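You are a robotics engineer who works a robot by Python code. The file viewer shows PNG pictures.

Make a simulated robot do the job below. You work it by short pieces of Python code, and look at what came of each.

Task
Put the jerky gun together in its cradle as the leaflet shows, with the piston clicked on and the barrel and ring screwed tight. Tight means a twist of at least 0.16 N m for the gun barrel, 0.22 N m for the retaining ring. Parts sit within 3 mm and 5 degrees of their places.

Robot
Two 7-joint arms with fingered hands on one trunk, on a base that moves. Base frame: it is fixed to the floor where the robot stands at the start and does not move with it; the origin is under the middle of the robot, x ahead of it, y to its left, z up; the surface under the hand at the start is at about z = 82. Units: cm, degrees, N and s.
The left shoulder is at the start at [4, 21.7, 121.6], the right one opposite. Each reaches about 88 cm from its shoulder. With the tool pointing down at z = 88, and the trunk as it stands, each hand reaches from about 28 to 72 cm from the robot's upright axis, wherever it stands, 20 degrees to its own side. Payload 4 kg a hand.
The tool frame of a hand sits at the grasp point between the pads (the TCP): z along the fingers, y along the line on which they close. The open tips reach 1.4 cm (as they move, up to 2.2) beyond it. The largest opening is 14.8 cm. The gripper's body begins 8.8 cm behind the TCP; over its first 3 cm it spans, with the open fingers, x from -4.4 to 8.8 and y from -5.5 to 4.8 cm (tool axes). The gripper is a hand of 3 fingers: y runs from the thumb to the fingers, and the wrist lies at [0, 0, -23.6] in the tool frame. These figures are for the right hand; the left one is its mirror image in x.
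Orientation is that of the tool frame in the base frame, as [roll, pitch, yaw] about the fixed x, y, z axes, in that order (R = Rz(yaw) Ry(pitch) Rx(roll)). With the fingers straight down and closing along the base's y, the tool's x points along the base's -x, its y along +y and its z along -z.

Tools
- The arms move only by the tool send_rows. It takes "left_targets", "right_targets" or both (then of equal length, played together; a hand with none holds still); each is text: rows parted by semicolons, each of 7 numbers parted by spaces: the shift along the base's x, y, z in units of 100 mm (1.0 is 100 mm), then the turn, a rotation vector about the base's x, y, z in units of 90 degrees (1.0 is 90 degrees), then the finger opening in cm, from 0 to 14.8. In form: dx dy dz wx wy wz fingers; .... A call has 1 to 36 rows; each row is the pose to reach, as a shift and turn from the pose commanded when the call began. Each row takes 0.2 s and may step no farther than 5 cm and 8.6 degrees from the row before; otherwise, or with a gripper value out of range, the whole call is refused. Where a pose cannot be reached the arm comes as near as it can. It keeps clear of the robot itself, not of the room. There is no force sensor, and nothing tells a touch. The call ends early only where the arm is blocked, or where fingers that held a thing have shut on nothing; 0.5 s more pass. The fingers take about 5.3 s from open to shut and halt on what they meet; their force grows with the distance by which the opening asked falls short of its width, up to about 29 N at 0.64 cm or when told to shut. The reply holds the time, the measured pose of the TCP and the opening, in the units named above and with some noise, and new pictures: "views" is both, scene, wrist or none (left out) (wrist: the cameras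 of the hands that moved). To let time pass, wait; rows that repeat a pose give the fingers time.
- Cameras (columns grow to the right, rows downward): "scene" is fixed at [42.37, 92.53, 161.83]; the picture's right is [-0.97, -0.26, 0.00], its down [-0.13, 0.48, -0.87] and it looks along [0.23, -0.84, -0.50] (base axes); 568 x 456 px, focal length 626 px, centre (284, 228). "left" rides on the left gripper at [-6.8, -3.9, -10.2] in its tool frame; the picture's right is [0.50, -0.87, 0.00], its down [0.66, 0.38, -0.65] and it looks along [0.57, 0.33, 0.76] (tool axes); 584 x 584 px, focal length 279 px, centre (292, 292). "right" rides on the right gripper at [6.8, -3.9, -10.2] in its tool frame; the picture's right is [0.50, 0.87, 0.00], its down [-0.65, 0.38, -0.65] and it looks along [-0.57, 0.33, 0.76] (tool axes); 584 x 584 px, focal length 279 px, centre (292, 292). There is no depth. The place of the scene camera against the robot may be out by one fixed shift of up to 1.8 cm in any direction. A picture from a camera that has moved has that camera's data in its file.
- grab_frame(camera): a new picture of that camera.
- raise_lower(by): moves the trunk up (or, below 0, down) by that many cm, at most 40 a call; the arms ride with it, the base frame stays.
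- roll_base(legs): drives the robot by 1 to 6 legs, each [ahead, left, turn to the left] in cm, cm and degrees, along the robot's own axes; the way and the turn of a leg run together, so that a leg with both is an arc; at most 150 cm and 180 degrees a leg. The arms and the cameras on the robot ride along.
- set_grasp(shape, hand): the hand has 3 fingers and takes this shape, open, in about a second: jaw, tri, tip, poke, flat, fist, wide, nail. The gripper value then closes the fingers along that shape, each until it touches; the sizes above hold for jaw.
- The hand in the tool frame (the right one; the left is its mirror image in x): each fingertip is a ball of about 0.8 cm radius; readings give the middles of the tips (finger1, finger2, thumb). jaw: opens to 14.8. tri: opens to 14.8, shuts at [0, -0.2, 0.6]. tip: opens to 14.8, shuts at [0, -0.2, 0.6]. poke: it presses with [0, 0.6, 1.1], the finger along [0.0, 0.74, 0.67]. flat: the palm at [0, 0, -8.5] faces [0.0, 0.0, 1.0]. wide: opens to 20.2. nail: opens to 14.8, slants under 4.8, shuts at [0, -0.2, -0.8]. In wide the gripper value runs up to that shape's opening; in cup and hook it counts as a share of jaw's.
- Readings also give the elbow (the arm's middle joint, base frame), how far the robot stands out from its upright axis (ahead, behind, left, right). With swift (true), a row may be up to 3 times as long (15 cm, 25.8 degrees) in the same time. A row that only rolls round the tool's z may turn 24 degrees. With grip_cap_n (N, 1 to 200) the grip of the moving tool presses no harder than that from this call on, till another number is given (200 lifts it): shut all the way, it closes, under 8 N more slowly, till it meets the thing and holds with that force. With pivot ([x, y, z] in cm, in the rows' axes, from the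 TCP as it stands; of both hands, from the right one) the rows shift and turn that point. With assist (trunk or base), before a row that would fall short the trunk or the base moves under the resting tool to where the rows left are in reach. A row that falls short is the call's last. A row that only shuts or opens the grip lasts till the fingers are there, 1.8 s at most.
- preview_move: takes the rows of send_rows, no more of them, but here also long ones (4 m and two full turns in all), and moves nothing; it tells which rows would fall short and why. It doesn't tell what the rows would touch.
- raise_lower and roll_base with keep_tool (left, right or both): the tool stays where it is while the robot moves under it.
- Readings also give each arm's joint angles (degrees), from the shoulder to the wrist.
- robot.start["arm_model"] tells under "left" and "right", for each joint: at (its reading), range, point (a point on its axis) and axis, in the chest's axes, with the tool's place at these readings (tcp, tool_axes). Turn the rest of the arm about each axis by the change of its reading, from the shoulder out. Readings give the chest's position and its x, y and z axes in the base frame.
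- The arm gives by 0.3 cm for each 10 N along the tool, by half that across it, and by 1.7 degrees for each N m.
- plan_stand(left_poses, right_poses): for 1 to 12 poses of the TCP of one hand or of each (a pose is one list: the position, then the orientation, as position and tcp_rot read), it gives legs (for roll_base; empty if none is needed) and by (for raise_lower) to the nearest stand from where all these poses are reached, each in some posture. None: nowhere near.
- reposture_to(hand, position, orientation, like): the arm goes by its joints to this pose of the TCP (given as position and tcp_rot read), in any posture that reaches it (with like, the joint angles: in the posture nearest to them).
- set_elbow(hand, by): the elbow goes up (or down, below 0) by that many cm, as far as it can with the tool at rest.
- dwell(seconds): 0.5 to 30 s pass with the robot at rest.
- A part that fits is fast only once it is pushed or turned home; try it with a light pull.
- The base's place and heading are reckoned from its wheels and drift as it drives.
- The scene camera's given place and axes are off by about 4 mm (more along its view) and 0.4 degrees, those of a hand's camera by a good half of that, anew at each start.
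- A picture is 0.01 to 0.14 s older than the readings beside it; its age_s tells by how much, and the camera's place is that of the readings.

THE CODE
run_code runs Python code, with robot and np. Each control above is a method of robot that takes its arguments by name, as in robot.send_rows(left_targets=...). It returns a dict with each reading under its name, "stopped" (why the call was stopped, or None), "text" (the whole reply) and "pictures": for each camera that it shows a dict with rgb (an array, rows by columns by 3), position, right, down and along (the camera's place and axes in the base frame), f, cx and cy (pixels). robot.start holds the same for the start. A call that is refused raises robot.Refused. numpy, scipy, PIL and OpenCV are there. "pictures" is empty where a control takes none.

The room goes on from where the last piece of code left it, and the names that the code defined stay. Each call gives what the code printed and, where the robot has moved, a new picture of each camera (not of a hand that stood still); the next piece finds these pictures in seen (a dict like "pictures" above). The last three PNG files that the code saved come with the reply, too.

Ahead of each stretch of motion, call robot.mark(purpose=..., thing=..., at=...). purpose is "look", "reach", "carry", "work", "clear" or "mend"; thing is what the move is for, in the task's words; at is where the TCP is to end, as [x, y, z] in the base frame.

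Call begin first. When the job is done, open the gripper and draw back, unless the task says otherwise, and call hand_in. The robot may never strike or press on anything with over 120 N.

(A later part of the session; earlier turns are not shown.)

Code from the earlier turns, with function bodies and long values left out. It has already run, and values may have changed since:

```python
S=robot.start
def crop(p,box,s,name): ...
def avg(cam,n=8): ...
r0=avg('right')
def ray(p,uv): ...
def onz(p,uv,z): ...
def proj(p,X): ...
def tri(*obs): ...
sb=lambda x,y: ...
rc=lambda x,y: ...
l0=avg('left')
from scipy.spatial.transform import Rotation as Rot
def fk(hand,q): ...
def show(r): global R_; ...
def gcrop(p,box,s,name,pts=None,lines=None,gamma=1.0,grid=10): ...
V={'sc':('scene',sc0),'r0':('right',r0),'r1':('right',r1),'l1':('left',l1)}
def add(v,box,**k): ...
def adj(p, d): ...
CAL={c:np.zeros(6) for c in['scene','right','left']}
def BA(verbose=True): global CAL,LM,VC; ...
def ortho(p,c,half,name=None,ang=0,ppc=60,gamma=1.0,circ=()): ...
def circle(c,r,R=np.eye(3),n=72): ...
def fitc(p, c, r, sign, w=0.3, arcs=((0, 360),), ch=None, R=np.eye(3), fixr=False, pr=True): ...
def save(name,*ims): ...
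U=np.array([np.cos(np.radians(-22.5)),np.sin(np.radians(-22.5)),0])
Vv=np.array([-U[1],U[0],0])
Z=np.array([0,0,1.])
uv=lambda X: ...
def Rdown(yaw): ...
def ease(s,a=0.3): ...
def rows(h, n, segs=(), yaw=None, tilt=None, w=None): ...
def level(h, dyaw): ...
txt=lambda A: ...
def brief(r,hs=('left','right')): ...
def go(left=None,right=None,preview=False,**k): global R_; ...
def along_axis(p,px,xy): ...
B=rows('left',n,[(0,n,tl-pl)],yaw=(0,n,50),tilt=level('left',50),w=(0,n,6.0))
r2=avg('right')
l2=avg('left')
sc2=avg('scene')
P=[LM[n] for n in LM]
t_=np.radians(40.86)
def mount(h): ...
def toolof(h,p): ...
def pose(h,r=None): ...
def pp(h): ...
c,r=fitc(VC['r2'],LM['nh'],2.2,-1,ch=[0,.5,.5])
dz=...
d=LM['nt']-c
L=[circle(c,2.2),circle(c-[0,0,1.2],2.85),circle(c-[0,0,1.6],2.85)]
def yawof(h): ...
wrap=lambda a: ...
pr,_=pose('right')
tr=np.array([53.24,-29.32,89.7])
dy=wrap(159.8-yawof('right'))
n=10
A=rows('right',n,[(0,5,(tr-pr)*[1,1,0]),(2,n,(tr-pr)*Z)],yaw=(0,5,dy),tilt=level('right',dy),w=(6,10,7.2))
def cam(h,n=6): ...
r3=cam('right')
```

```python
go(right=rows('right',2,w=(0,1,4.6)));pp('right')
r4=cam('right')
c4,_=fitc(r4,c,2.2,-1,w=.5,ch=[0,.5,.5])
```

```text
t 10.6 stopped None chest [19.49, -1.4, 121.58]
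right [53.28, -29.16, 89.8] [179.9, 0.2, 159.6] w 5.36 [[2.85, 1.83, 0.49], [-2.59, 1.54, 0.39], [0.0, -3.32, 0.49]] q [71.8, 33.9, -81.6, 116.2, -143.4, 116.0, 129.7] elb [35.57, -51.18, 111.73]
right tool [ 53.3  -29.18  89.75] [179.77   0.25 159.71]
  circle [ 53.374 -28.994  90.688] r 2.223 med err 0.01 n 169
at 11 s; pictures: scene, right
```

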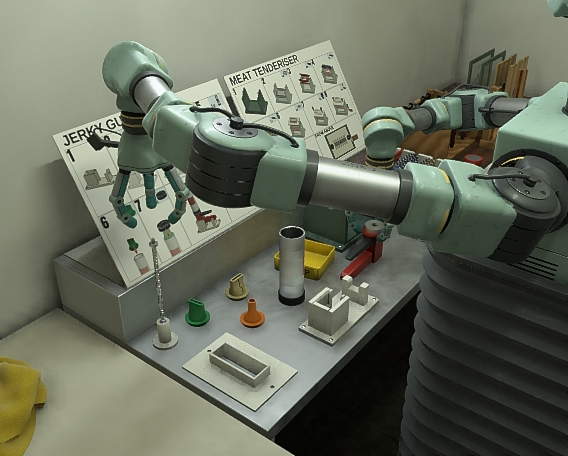

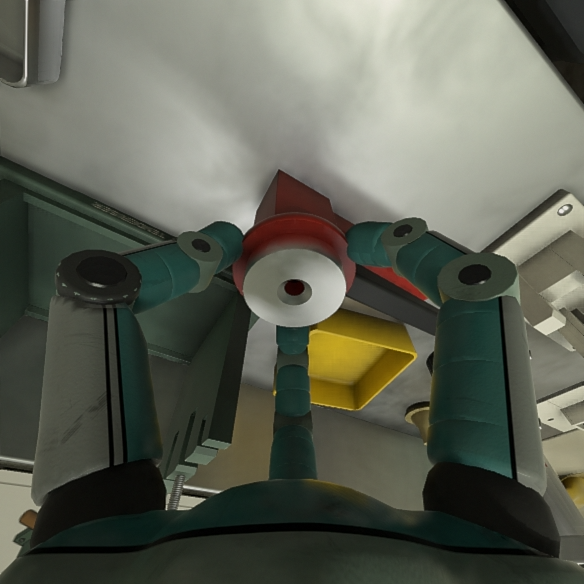

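```python
o,d=ray(VC['sc'],(422,260));n2=np.array([-d[1],d[0]]);n2/=np.linalg.norm(n2);print('trunk silhouette radius',abs((np.array([18.9,-1.1])-o[:2])@n2))
PC=np.mean([LM[n] for n in['tFL','tFR','tNL','tNR']],0)+0.02*Vv;print(PC)
pr,_=pose('right');tr=np.array([PC[0],PC[1],98.8])+0.2*Vv;dy=247.6-69.8
n=31
A=rows('right',n,[(0,8,(tr-pr)*Z),(5,n,(tr-pr)*[1,1,0])],yaw=(5,n,dy),tilt=level('right',dy))
go(right=A,preview=True)
robot.mark(purpose="carry",thing="gun body",at=[PC[0],PC[1],92.7])
go(right=A);pp('right')
r5=avg('right');sc5=cam('scene');l5=cam('left')
```

```text
trunk silhouette radius 22.898483376522073
[57.83562222 -2.10290797 88.64190442]
every row is in reach
right fingertips at the last pose, as now bent (base frame): [[59.9, -4.6, 98.3], [55.0, -2.3, 98.4], [59.2, 1.1, 98.3]]
t 17.4 stopped None chest [19.59, -1.31, 121.54]
right [58.02, -1.89, 98.67] [179.7, 0.1, -22.6] w 5.36 [[3.08, 1.6, 0.49], [-2.59, 1.54, 0.39], [0.0, -3.32, 0.49]] q [98.6, -8.8, -97.0, 95.9, -112.3, 97.5, -16.0] elb [50.29, -28.47, 126.52]
right tool [57.95 -2.13 98.82] [179.66   0.   -22.62]
at 17 s; pictures: scene, right
```

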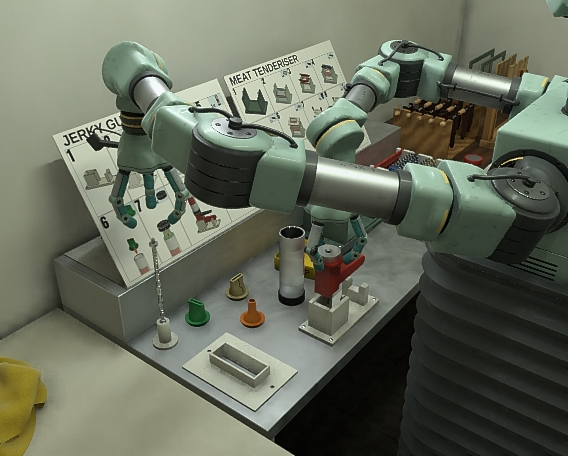

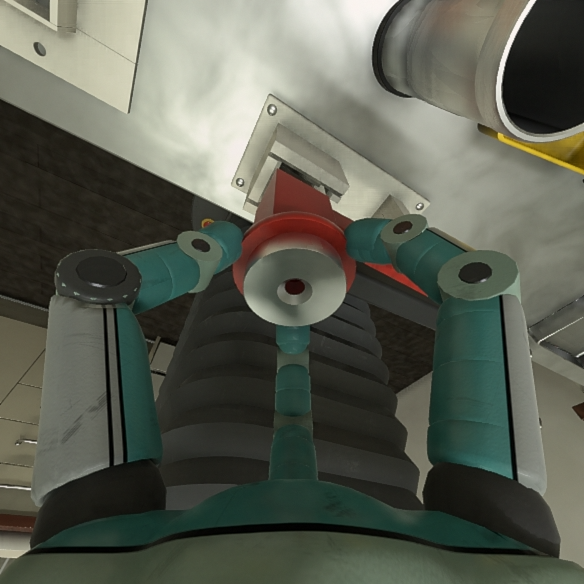

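```python
V['r5']=('right',r5);p5=adj(r5,CAL['right'])
P=[LM[n] for n in LM]
gcrop(p5,(220,85,450,310),5,'a.png',pts=P,gamma=.8)
gcrop(sc5,(300,235,375,320),13,'b.png',gamma=.7)
save('c.png',gcrop(l5,(335,300,440,400),8,None,gamma=.7),gcrop(p5,(20,30,150,130),4,None,pts=P))
```

```text
at 17 s; pictures: a.png, b.png, c.png
```

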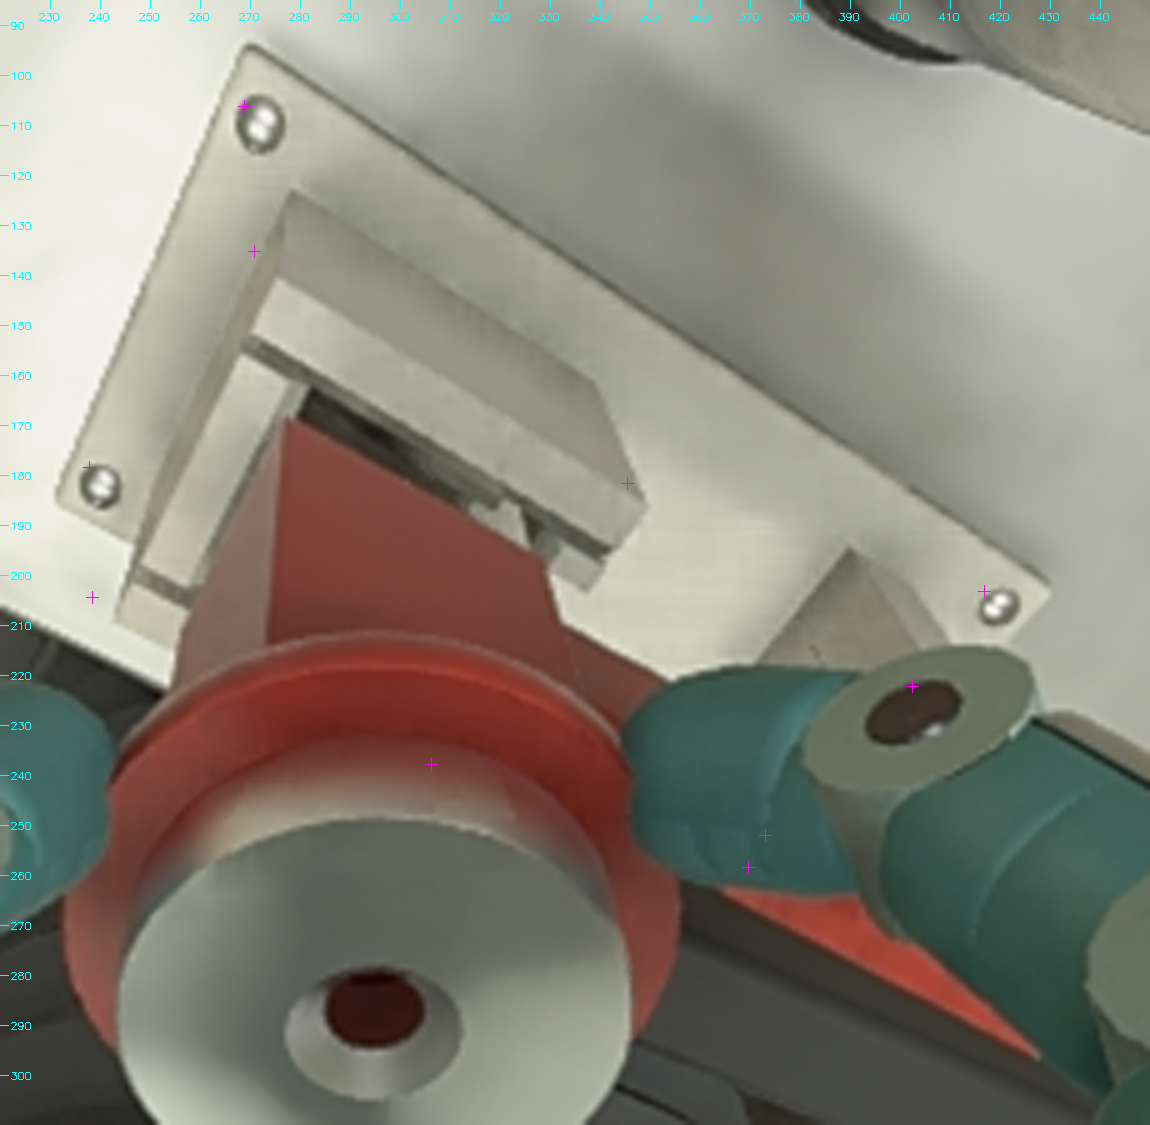

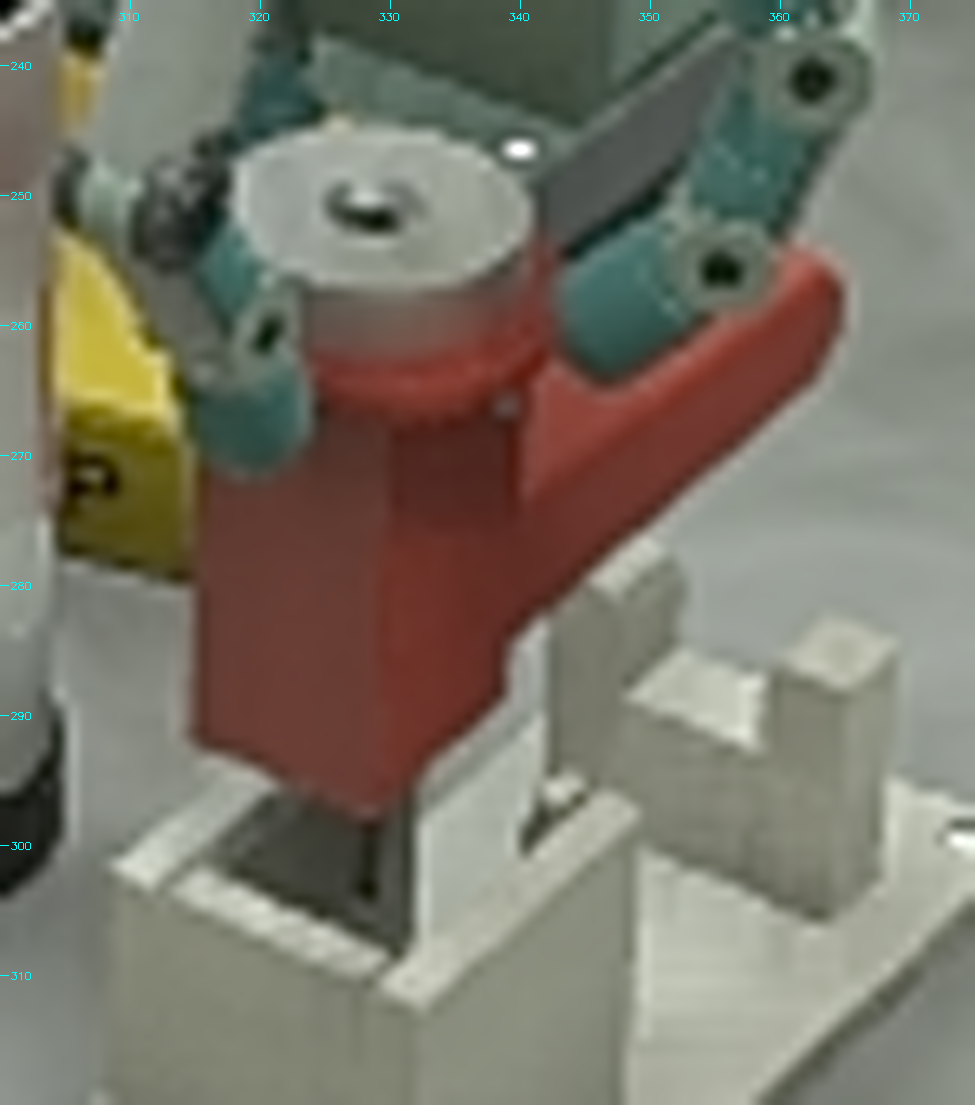

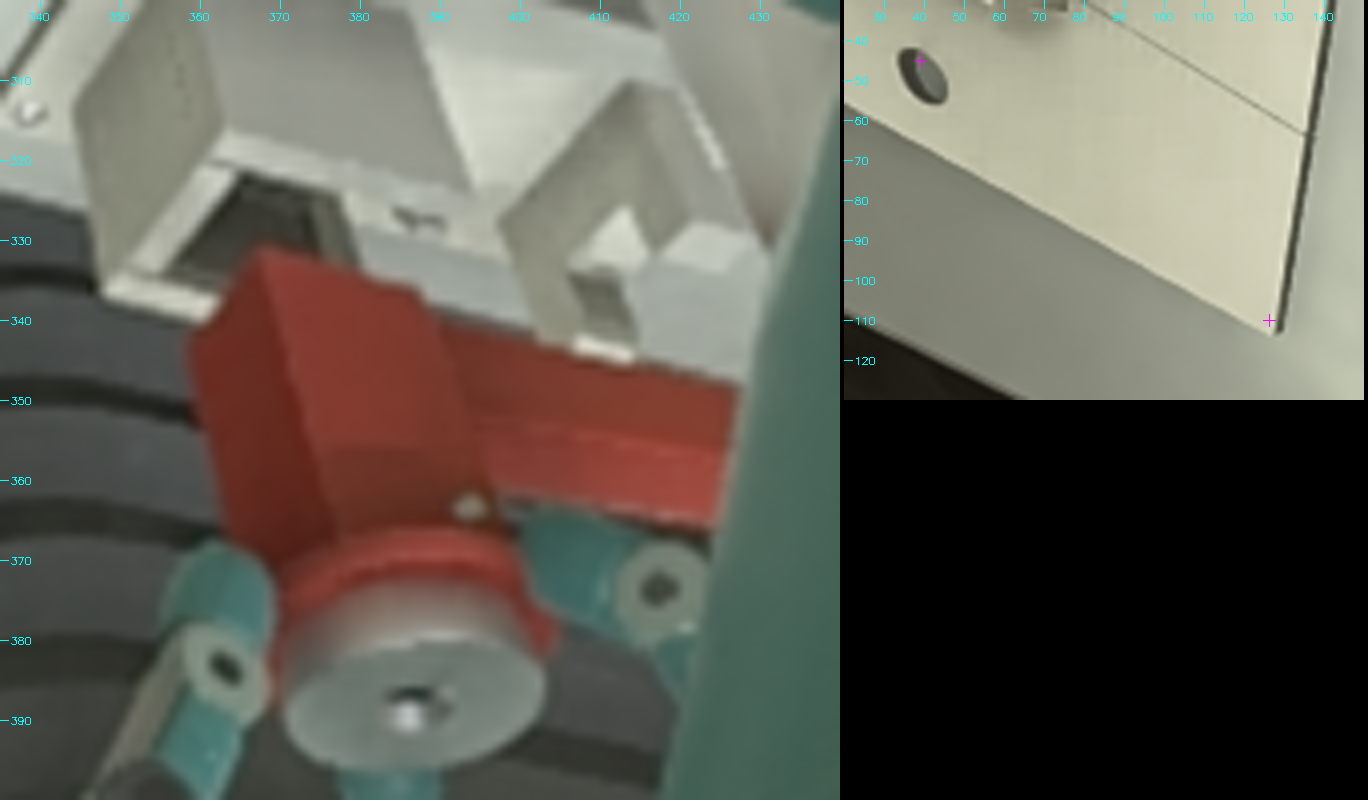

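```python
add('r5',(220,85,5),sC=(260,124),sB=(101,487),sD=(999,607),tFL=(277,274),tFR=(648,503),tNL=(116,621),mc1=(288,416),mc2=(544,564),mh=(374,1034))
add('r5',(20-844/4,30,4),h1=(923,76),p1=(1275,335))
add('l2',(335,300,8),mc1=(263,246),mc2=(417,291),mh=(416,705),mc3=(188,333))
add('sc',(300,235,13),mc1=(193,738),mc3=(375,817),mh=(381,208))
BA()
PC=np.mean([LM[n] for n in['tFL','tFR','tNL','tNR']],0);print(PC,uv(PC))
for n in['mc1','mc2','mc3','mh']:print(n,uv(LM[n]-PC))
print('tool',uv(pose('right')[0]-PC))
e1=onz(VC['r5'],(220+288/5,85+416/5),LM['mc1'][2]);e2=onz(VC['r5'],(220+544/5,85+564/5),LM['mc1'][2]);print('edge heading',np.degrees(np.arctan2(*(e1-e2)[1::-1])))
print('cradle heading',np.degrees(np.arctan2(*(LM['sB']+LM['sC']-LM['sA']-LM['sD'])[1::-1])))
ortho(VC['r5'],[PC[0]-2,PC[1]-2*2.414,97.0],(9,4),'b.png',ang=67.5,ppc=60,gamma=.6)
```

```text
rms px 0.182 worst [(('sc', 'p1'), [0.2, -0.9]), (('l2', 'mc1'), [-0.6, 0.1]), (('r0', 'bt'), [0.3, 0.5]), (('r0', 'tFL'), [-0.5, -0.2])]
scene [ 1.1   1.12  0.1  -0.41 -0.01 -0.24]
right [-0.08 -0.27  0.05 -0.14 -0.13  0.15]
left [ 0.15  0.1  -0.55 -0.04  0.06  0.  ]
r0 [ 0.3  -0.12 -0.06 -0.09  0.3  -0.31]
r1 [-0.02  0.01 -0.   -0.02 -0.09 -0.  ]
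l1 [ 0.   -0.   -0.01 -0.   -0.01  0.  ]
r2 [ 0.03  0.01 -0.01 -0.01  0.07  0.01]
l2 [ 0.    0.01  0.01 -0.    0.02 -0.  ]
r5 [-0.01 -0.03  0.02  0.03 -0.01  0.02]
bc1 [ 47.31 -35.4   82.  ]
bc2 [ 48.68 -31.94  82.16]
bh [ 49.46 -34.32  90.71]
bt [67.11 -9.59 97.87]
fF [ 56.   -11.94  87.54]
fN [ 52.14 -10.3   87.6 ]
g1 [ 60.74 -30.44  83.04]
g2 [ 53.74 -47.32  83.05]
h1 [63.67 16.59 82.45]
h2 [77.54 10.82 82.42]
mc1 [60.37 -0.88 91.02]
mc2 [58.96 -4.32 91.08]
mc3 [57.47  0.13 90.84]
mh [58.15 -2.1  99.74]
nc1 [ 50.91 -30.66  82.01]
nh [ 53.04 -29.52  90.73]
nt [ 57.   -18.96  87.95]
ot [72.57 -0.01 87.15]
p1 [60.36 11.47 82.41]
p2 [76.22  4.87 82.42]
p3 [64.96 22.45 82.45]
sA [ 50.13 -12.34  83.01]
sB [56.23  2.43 83.01]
sC [62.14  0.01 83.01]
sD [ 56.04 -14.79  83.01]
tFL [61.38 -0.55 88.75]
tFR [59.09 -6.07 88.73]
tNL [56.41  1.47 88.79]
tNR [54.18 -4.01 88.69]
[57.76613874 -2.28788446 88.73919259] [54.24 19.99 88.74]
mc1 [1.86 2.3  2.28]
mc2 [ 1.88 -1.42  2.34]
mc3 [-1.2   2.12  2.1 ]
mh [ 0.29  0.32 11.  ]
tool [ 0.11  0.22 10.08]
edge heading 67.65676128849033
cradle heading 67.57620928982635
at 17 s; pictures: b.png
```

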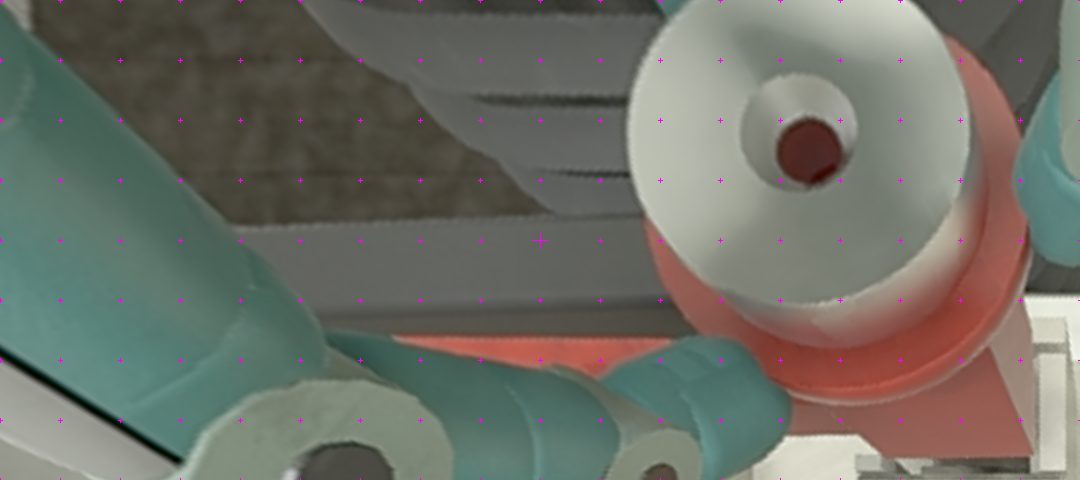

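```python
z1=along_axis(VC['r0'],(258+650/9,212+848/9),PC+1.62*U+1.95*Vv)
z2=tri((VC['l1'],(255+872/8,95+460/8)),(VC['sc'],(292+678/12,268+245/12)))
z3=tri((VC['r0'],(258+298/9,212+437/9)),(VC['sc'],(292+733/12,268+200/12)))
print('ledge',z1,'saddle',z3)
assert 84.3<z1[2]<85.4
dz=z1[2]+0.05-91.04
n=13
go(right=rows('right',n,[(0,3,-0.31*U-0.40*Vv),(0,n,dz*Z)]));pp('right')
r6=cam('right');sc6=cam('scene');l6=cam('left')
c=np.array([PC[0],PC[1],99.74+dz]);L=[circle(c,2.2),circle(c-1.2*Z,2.8)]
save('a.png',gcrop(sc6,(295,255,385,350),8,None,lines=L,gamma=.7),gcrop(l6,(330,280,440,380),7,None,lines=L,gamma=.7))
```

```text
ledge [59.96 -1.05 85.71] saddle (array([ 54.74, -12.29,  85.86]), [0.02, 0.02])
Traceback (most recent call last):
  File "code19", line 6, in <module>
    assert 84.3<z1[2]<85.4
           ^^^^^^^^^^^^^^^
AssertionError
at 17 s; pictures: none, as the robot has not moved
```

```python
dz=85.72-91.04
n=12
go(right=rows('right',n,[(0,3,-0.31*U-0.40*Vv),(0,n,dz*Z)]));pp('right')
r6=cam('right');sc6=cam('scene');l6=cam('left')
c=np.array([PC[0],PC[1],99.74+dz]);L=[circle(c,2.2),circle(c-1.2*Z,2.8)]
save('a.png',gcrop(sc6,(295,255,385,350),8,None,lines=L,gamma=.7),gcrop(l6,(330,280,440,380),7,None,lines=L,gamma=.7))
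```

```text
t 20.2 stopped None chest [19.57, -1.3, 121.55]
right [57.62, -2.08, 93.59] [179.5, 0.0, -22.7] w 5.37 [[2.84, 1.71, 0.47], [-2.65, 1.52, 0.54], [-0.01, -3.36, 0.38]] q [93.3, -9.0, -101.3, 96.3, -116.2, 93.6, -13.0] elb [50.58, -28.59, 123.16]
right tool [57.6  -2.21 93.57] [179.63   0.02 -22.7 ]
at 20 s; pictures: scene, right, a.png
```

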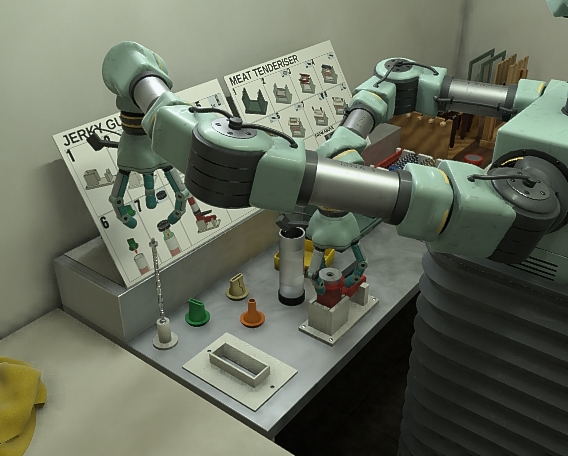

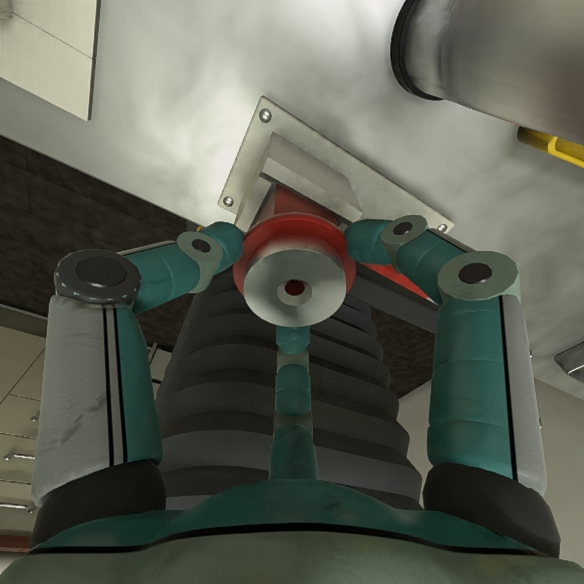

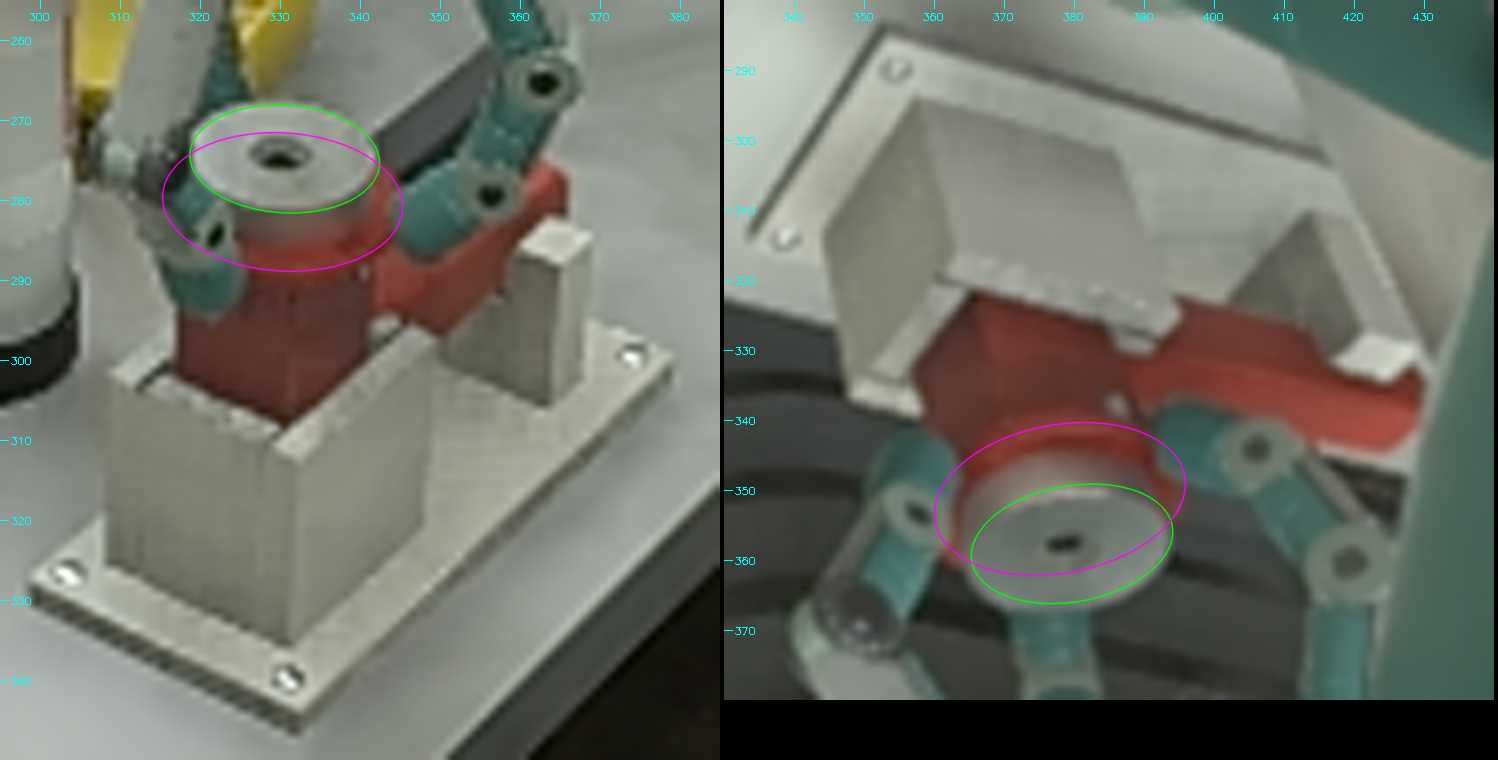

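```python
robot.mark(purpose="clear",thing="gun body",at=[57.6,-2.2,101])
go(right=rows('right',1,w=(0,1,7.4)));pp('right')
r7=cam('right');sc7=cam('scene');l7=cam('left')
save('a.png',gcrop(sc7,(295,255,385,350),7,None,lines=L,gamma=.7),gcrop(r7,(210,170,380,340),4,None,lines=L,gamma=.7))
pis=tri((VC['r1'],(60+556/7,100+709/7)),(VC['r2'],(37,249)));print('piston',pis,uv(pis[0]))
rg=tri((VC['r1'],(60+644/7,100+349/7)),(VC['r2'],(35,183)));print('ring',rg,uv(rg[0]))
gcrop(VC['r2'],(0,120,170,290),6,'b.png',gamma=.5)
gcrop(VC['r1'],(0,0,300,340),3.5,'c.png',gamma=.6,grid=20)
```

```text
t 21.6 stopped None chest [19.56, -1.31, 121.55]
right [57.61, -2.1, 93.59] [179.5, -0.1, -22.6] w 7.42 [[3.95, 2.23, 0.61], [-3.91, 2.38, 0.56], [0.07, -4.49, 0.55]] q [93.3, -9.0, -101.3, 96.4, -116.3, 93.5, -13.0] elb [50.58, -28.59, 123.16]
right tool [57.6  -2.24 93.57] [179.64  -0.04 -22.6 ]
piston (array([ 59.14, -57.42,  82.43]), [0.27, 0.27]) [ 76.61 -30.42  82.43]
ring (array([ 51.49, -53.44,  84.03]), [0.03, 0.03]) [ 68.02 -29.67  84.03]
at 22 s; pictures: scene, right, a.png, b.png, c.png
```

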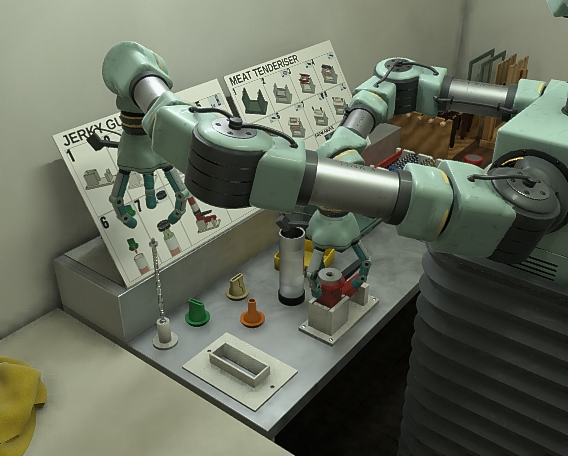

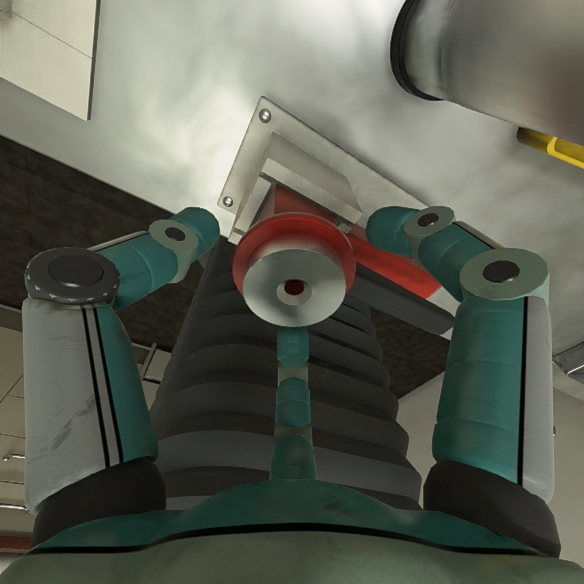

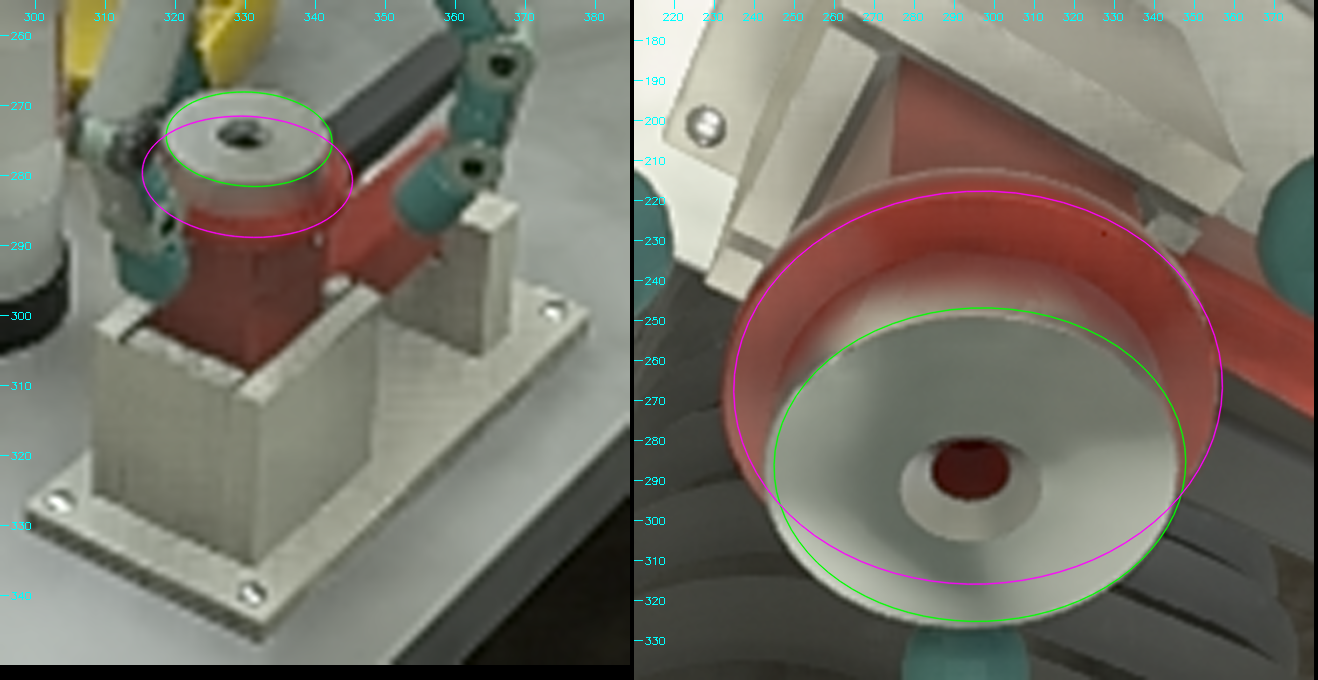

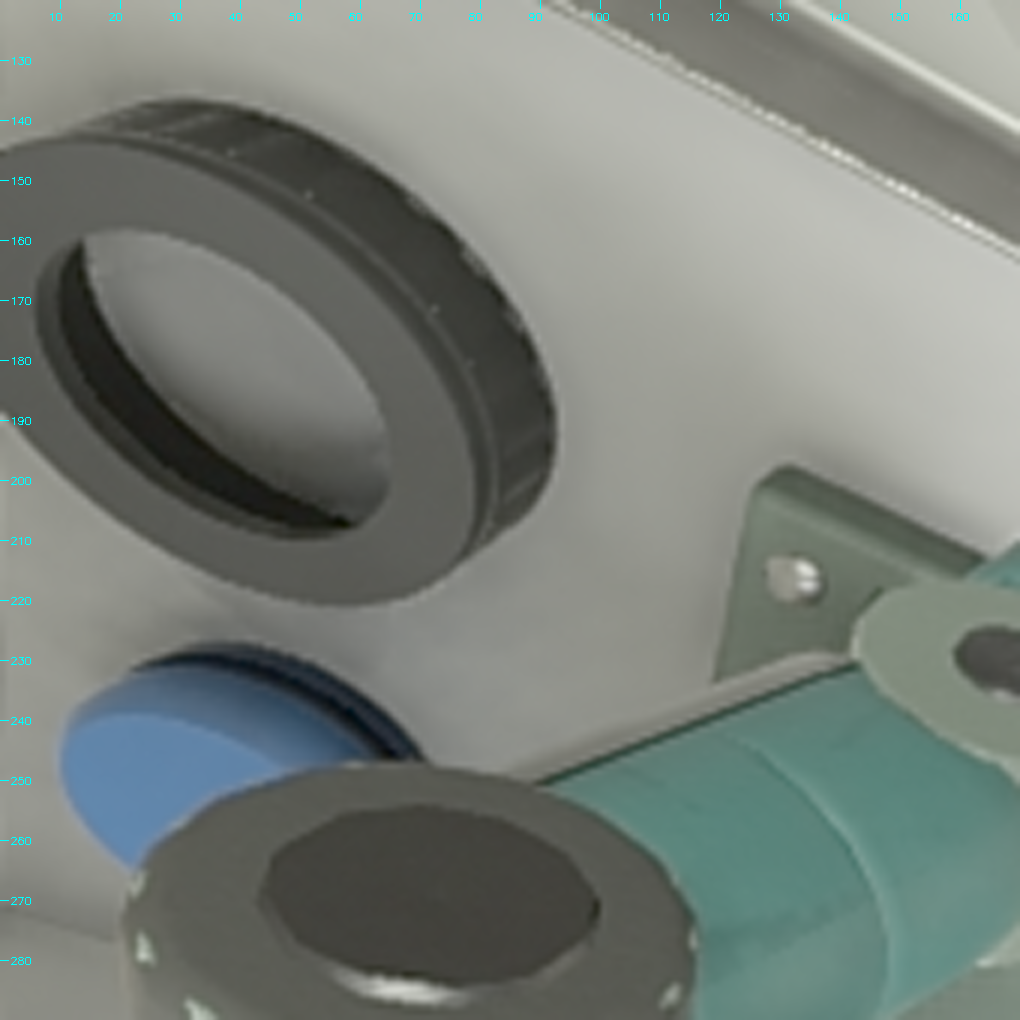

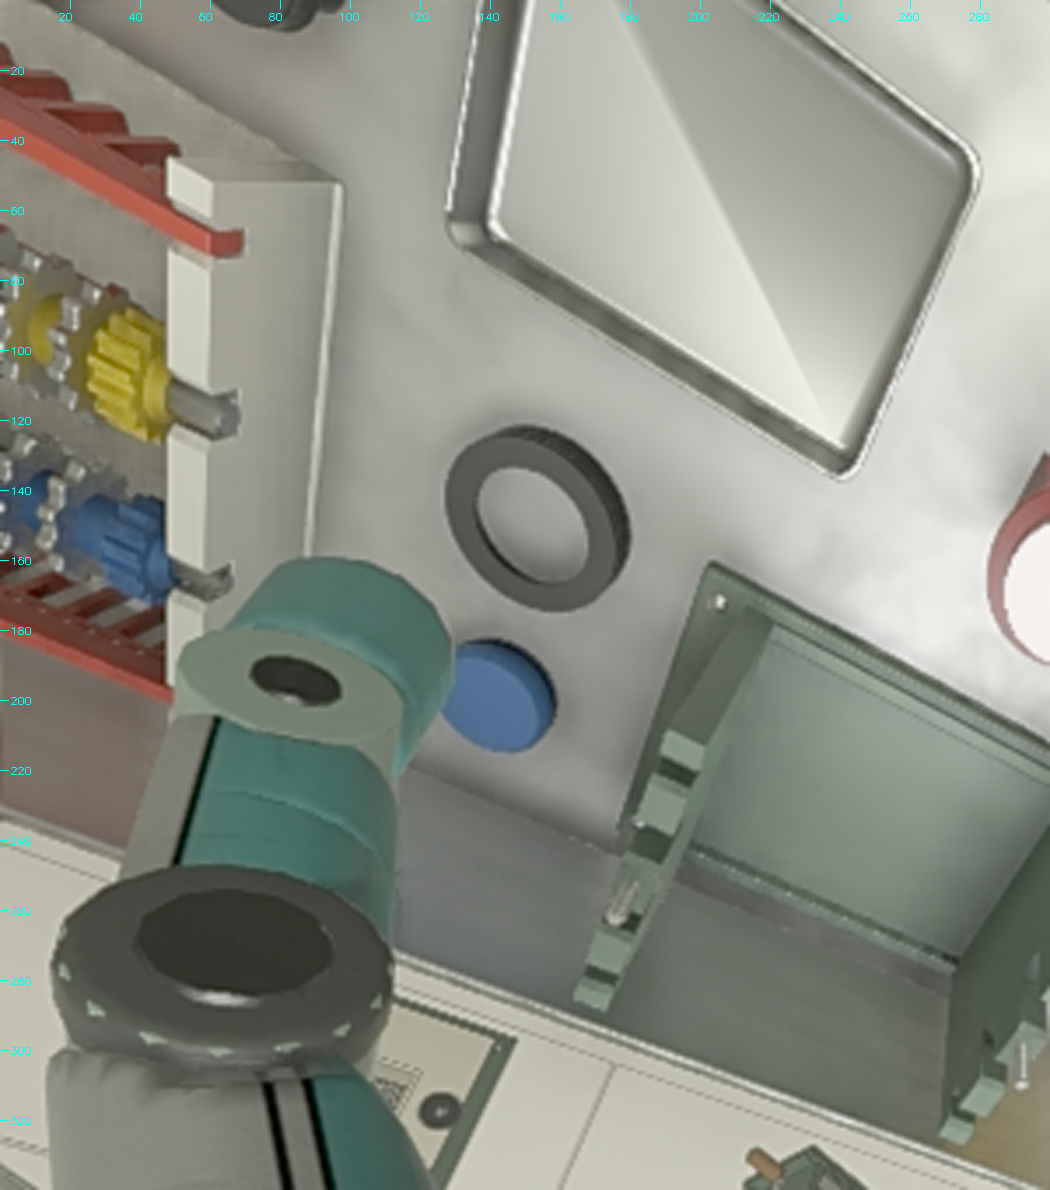

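```python
H0,_=fitc(r7,[PC[0],PC[1],94.42],2.2,-1,w=.25,ch=[0,.5,.5],arcs=((70,310),))
print(H0-PC)
save('a.png',gcrop(l7,(260,105,320,235),8,None),gcrop(sc7,(138,228,188,355),8,None),gcrop(l7,(320,130,390,200),7,None))
gcrop(l7,(300,0,584,200),4,'b.png',grid=0)
```

```text
circle [57.653 -2.212 94.42 ] r 2.221 med err 0.005 n 119
[-0.11282131  0.07575173  5.68080741]
at 22 s; pictures: a.png, b.png
```

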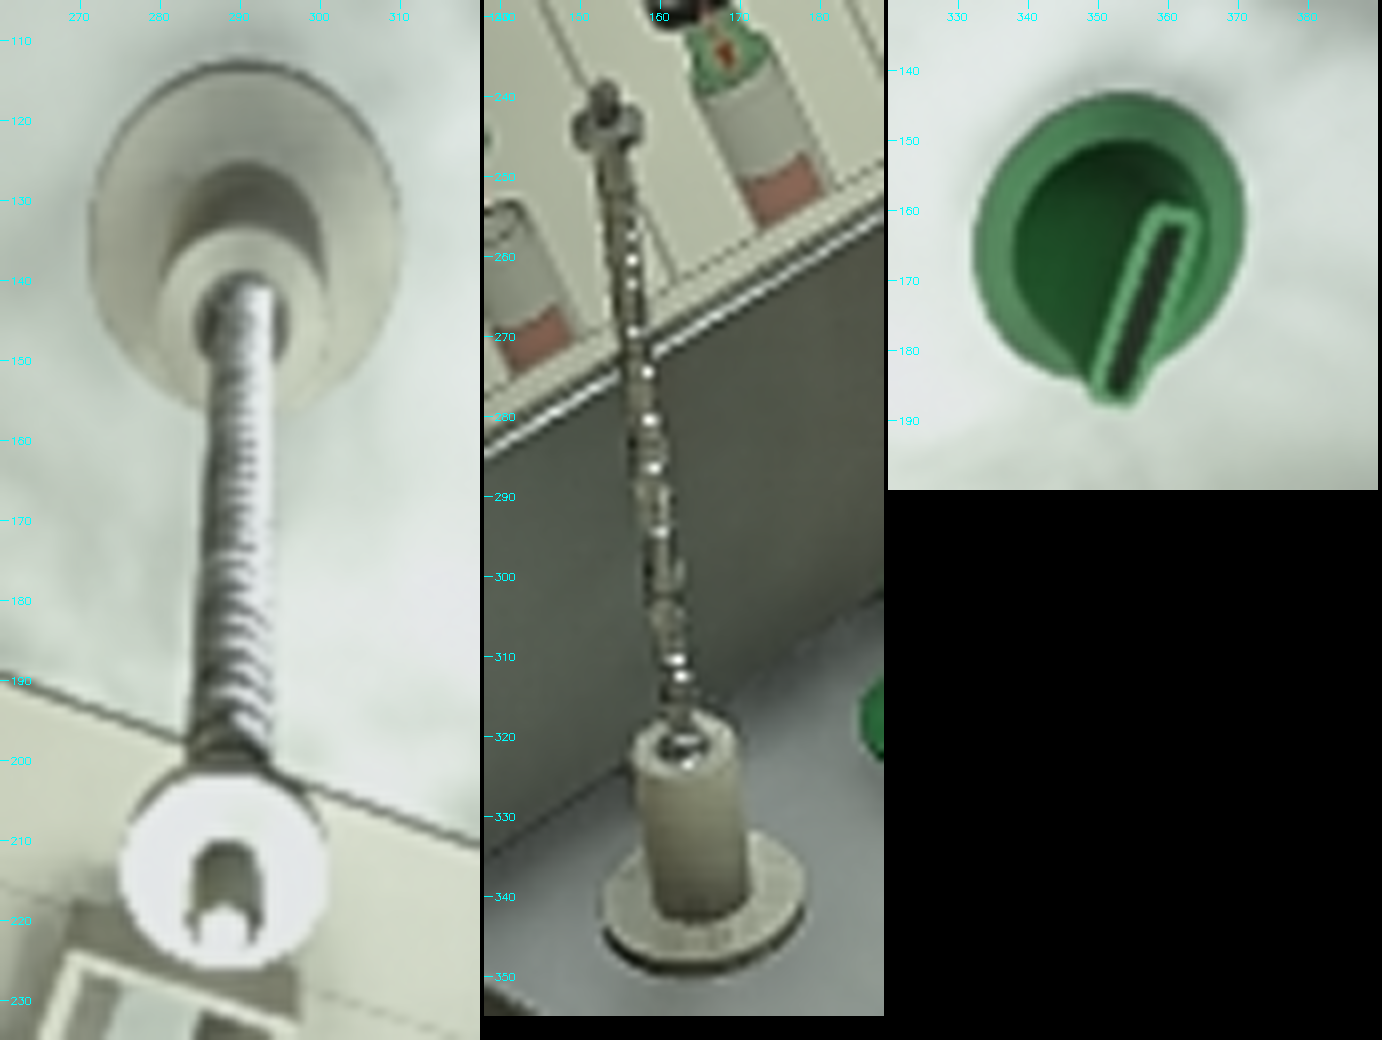

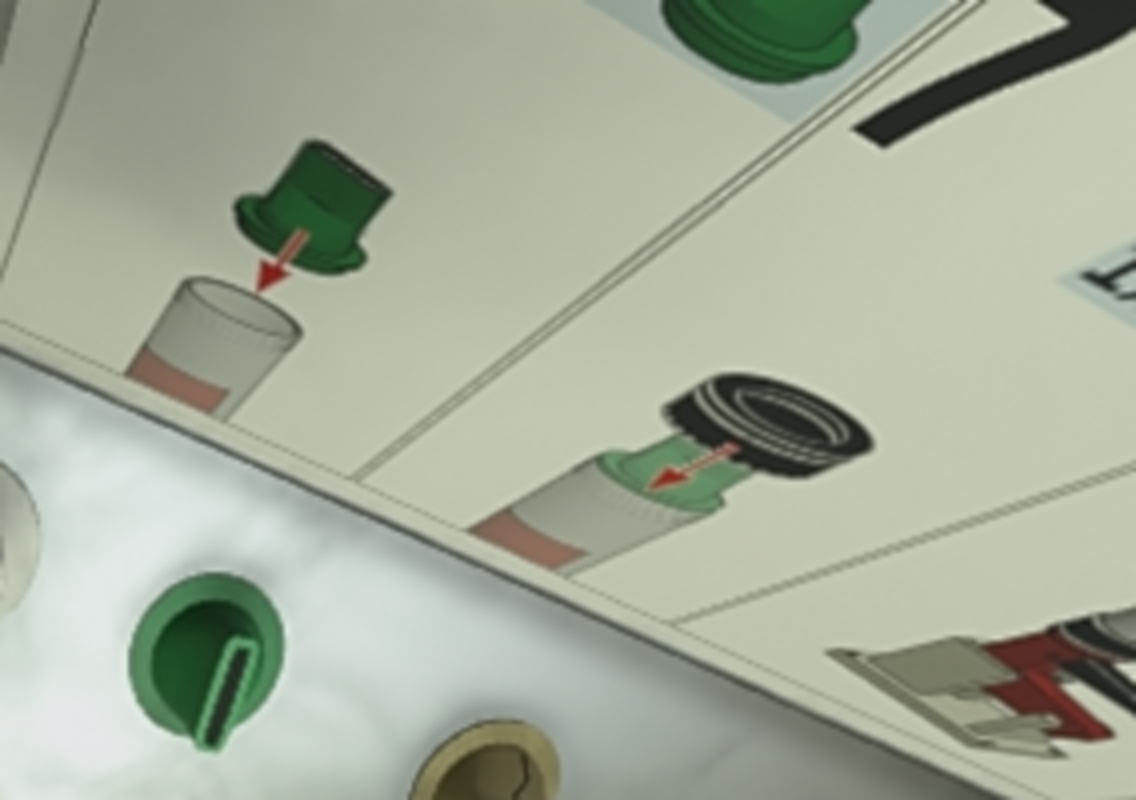

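```python
add('l2',(260,105,8),col=(224,872),hol=(242,328))
add('sc',(138-484/8,228,8),col=(607,121),hol=(684,745))
add('l1',(0,0,4),hol=(232,524),gn=(433,365))
add('l2',(320-888/7,130,7),gn=(1144,308))
add('sc',(135,228,9),gn=(552,663))
BA(False)
for n in['col','hol','gn']:print(n,LM[n].round(2),uv(LM[n]))
pr,_=pose('right');pl,_=pose('left')
tl=np.array([LM['col'][0],LM['col'][1],102.4])
tr=75.5*U-29.9*Vv+101.5*Z;dy=-155
n=32
A=rows('right',n,[(0,7,9.5*Z),(4,n,(tr-pr)*[1,1,0]),(26,n,(tr[2]-pr[2]-9.5)*Z)],yaw=(4,n,dy),tilt=level('right',dy),w=(8,20,6.0))
B=rows('left',n,[(12,20,(tl-pl)*[1,1,0]),(12,n,(tl-pl)*Z)],tilt=level('left',0),w=(18,n,2.6))
go(left=B,right=A,preview=True)
robot.mark(purpose="reach",thing="plunger rod",at=tl.tolist())
go(left=B,right=A);pp('left');pp('right')
l8=cam('left');r8=cam('right');sc8=cam('scene')
save('a.png',gcrop(l8,(220,110,360,350),4,None),gcrop(sc8,(110,190,210,355),6,None))
```

```text
rms px 0.192 worst [(('sc', 'p1'), [0.3, -0.9]), (('sc', 'hol'), [-0.3, -0.6]), (('r0', 'bt'), [0.2, 0.6]), (('l2', 'mc1'), [-0.6, 0.1])]
scene [ 1.25  1.06 -0.   -0.41 -0.07 -0.21]
right [-0.08 -0.24  0.04 -0.13 -0.13  0.14]
left [ 0.13  0.07 -0.54 -0.08  0.1   0.01]
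col [ 86.69  10.12 104.  ] [ 76.22  42.53 104.  ]
hol [86.7  10.06 87.06] [76.25 42.48 87.06]
gn [83.18  2.4  86.54] [75.93 34.05 86.54]
every row is in reach
left fingertips at the last pose, as now bent (base frame): [[88.5, 13.2, 101.9], [82.7, 10.2, 101.9], [88.3, 6.7, 101.9]]
right fingertips at the last pose, as now bent (base frame): [[54.3, -54.4, 100.8], [62.0, -54.0, 100.8], [58.4, -60.9, 100.9]]
t 29.2 stopped None chest [19.41, -1.52, 121.65]
left [86.49, 10.05, 102.29] [179.9, -0.4, -152.7] w 2.62 [[-1.79, 1.17, 0.54], [1.84, 1.01, 0.56], [0.01, -2.08, 0.66]] q [99.0, 45.8, -97.5, 71.7, -119.6, 110.9, -50.6] elb [65.64, 28.98, 125.21]
right [58.17, -56.43, 101.45] [-179.6, -0.1, -177.3] w 6.04 [[3.27, 1.89, 0.55], [-3.31, 1.82, 0.59], [-0.06, -3.81, 0.59]] q [97.4, 46.6, -96.2, 75.2, -120.8, 110.0, 57.6] elb [29.99, -55.83, 124.92]
left tool [ 86.48  10.01 102.42] [ 179.87   -0.31 -152.68]
right tool [ 58.28 -56.51 101.36] [-179.68   -0.06 -177.4 ]
at 29 s; pictures: scene, right, left, a.png
```

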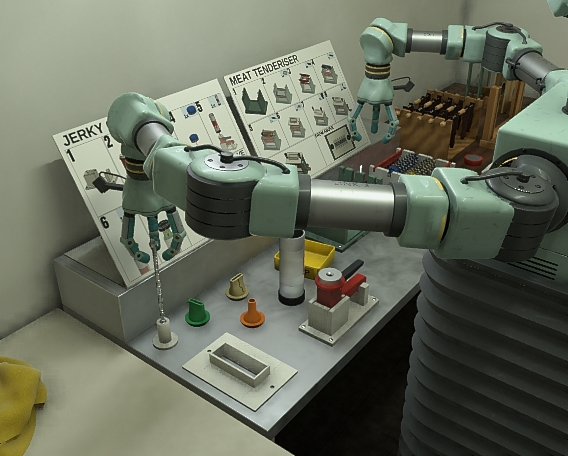

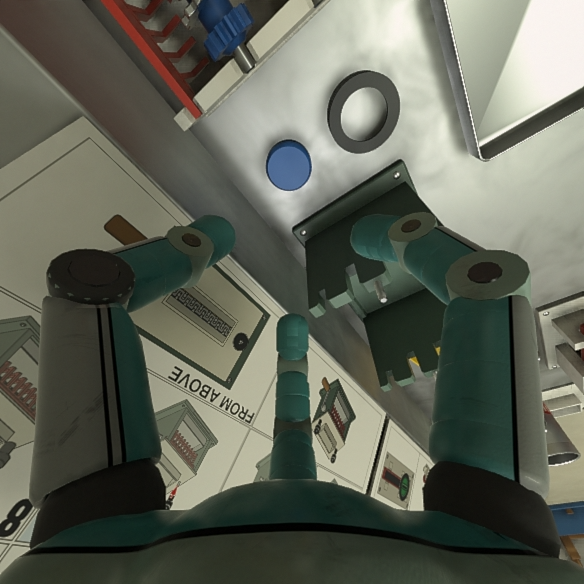

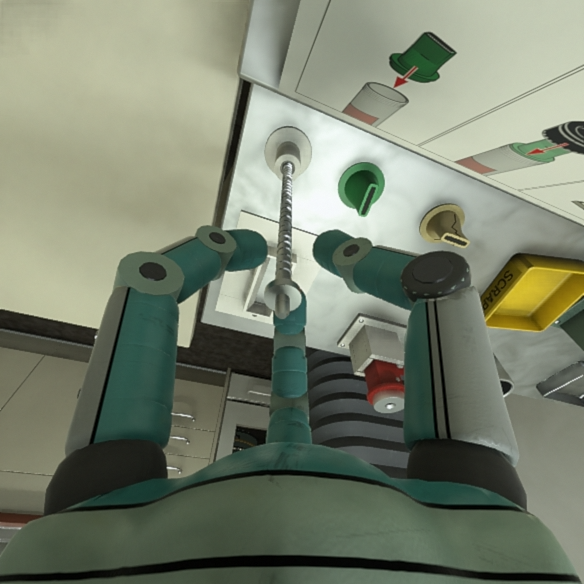

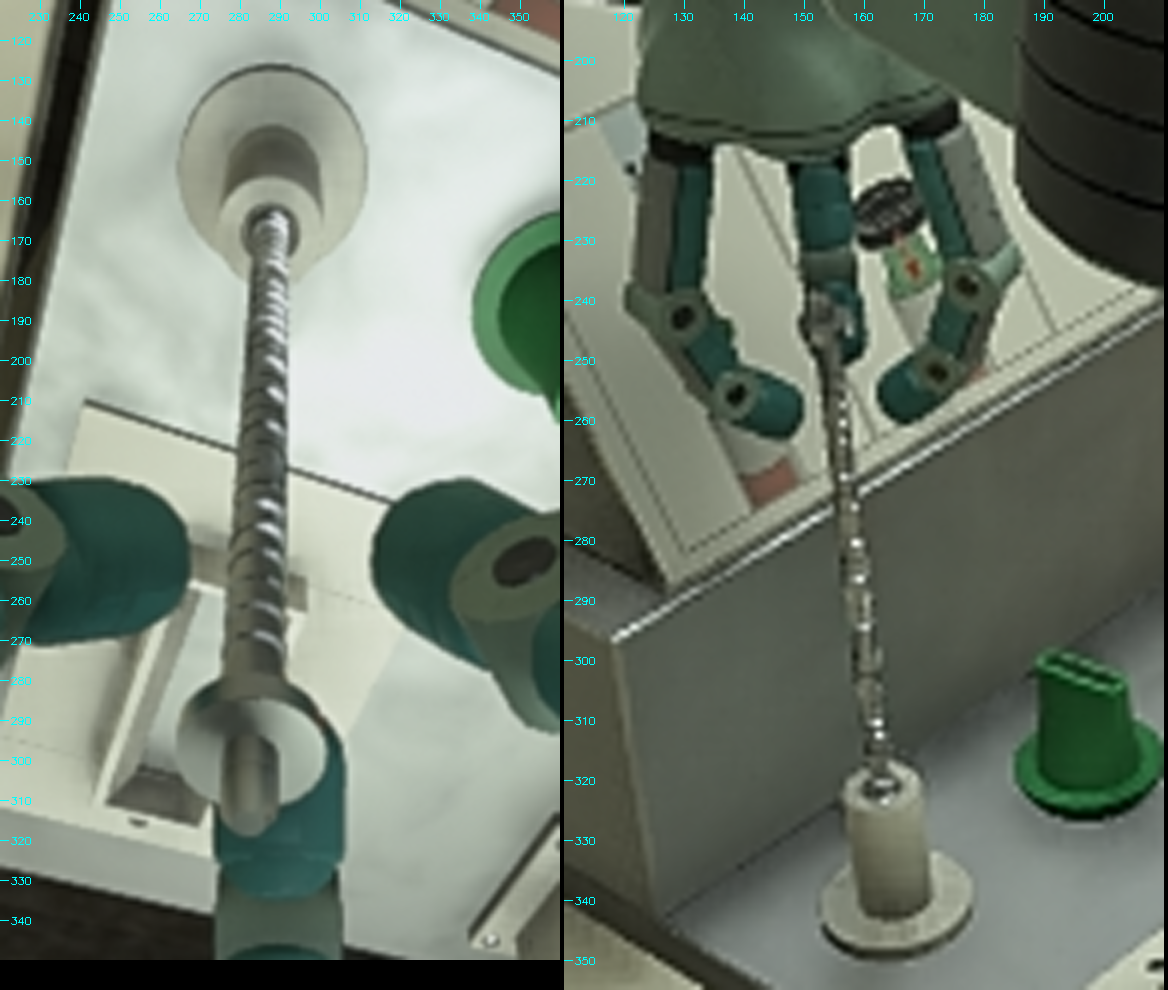

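```python
B=rows('left',3,[(0,2,[0.12,0.22,0])],tilt=level('left',0)*0,w=(2,3,0.0))
B[0,6]=2.2;B[1,6]=1.8
go(left=B,grip_cap_n=16);pp('left')
l9=cam('left');sc9=cam('scene')
save('a.png',gcrop(l9,(220,110,360,350),4,None),gcrop(sc9,(110,190,210,355),6,None))
```

```text
t 31.0 stopped None chest [19.43, -1.52, 121.65]
left [86.64, 10.41, 102.46] [179.9, -0.4, -152.7] w 0.44 [[-0.63, 0.39, 0.42], [0.79, 0.49, 0.53], [-0.01, -1.01, 0.49]] q [99.1, 45.9, -97.6, 71.5, -119.5, 110.8, -51.0] elb [65.36, 29.11, 125.59]
left tool [ 86.8   10.29 102.32] [ 179.77   -0.17 -152.75]
at 31 s; pictures: scene, left, a.png
```

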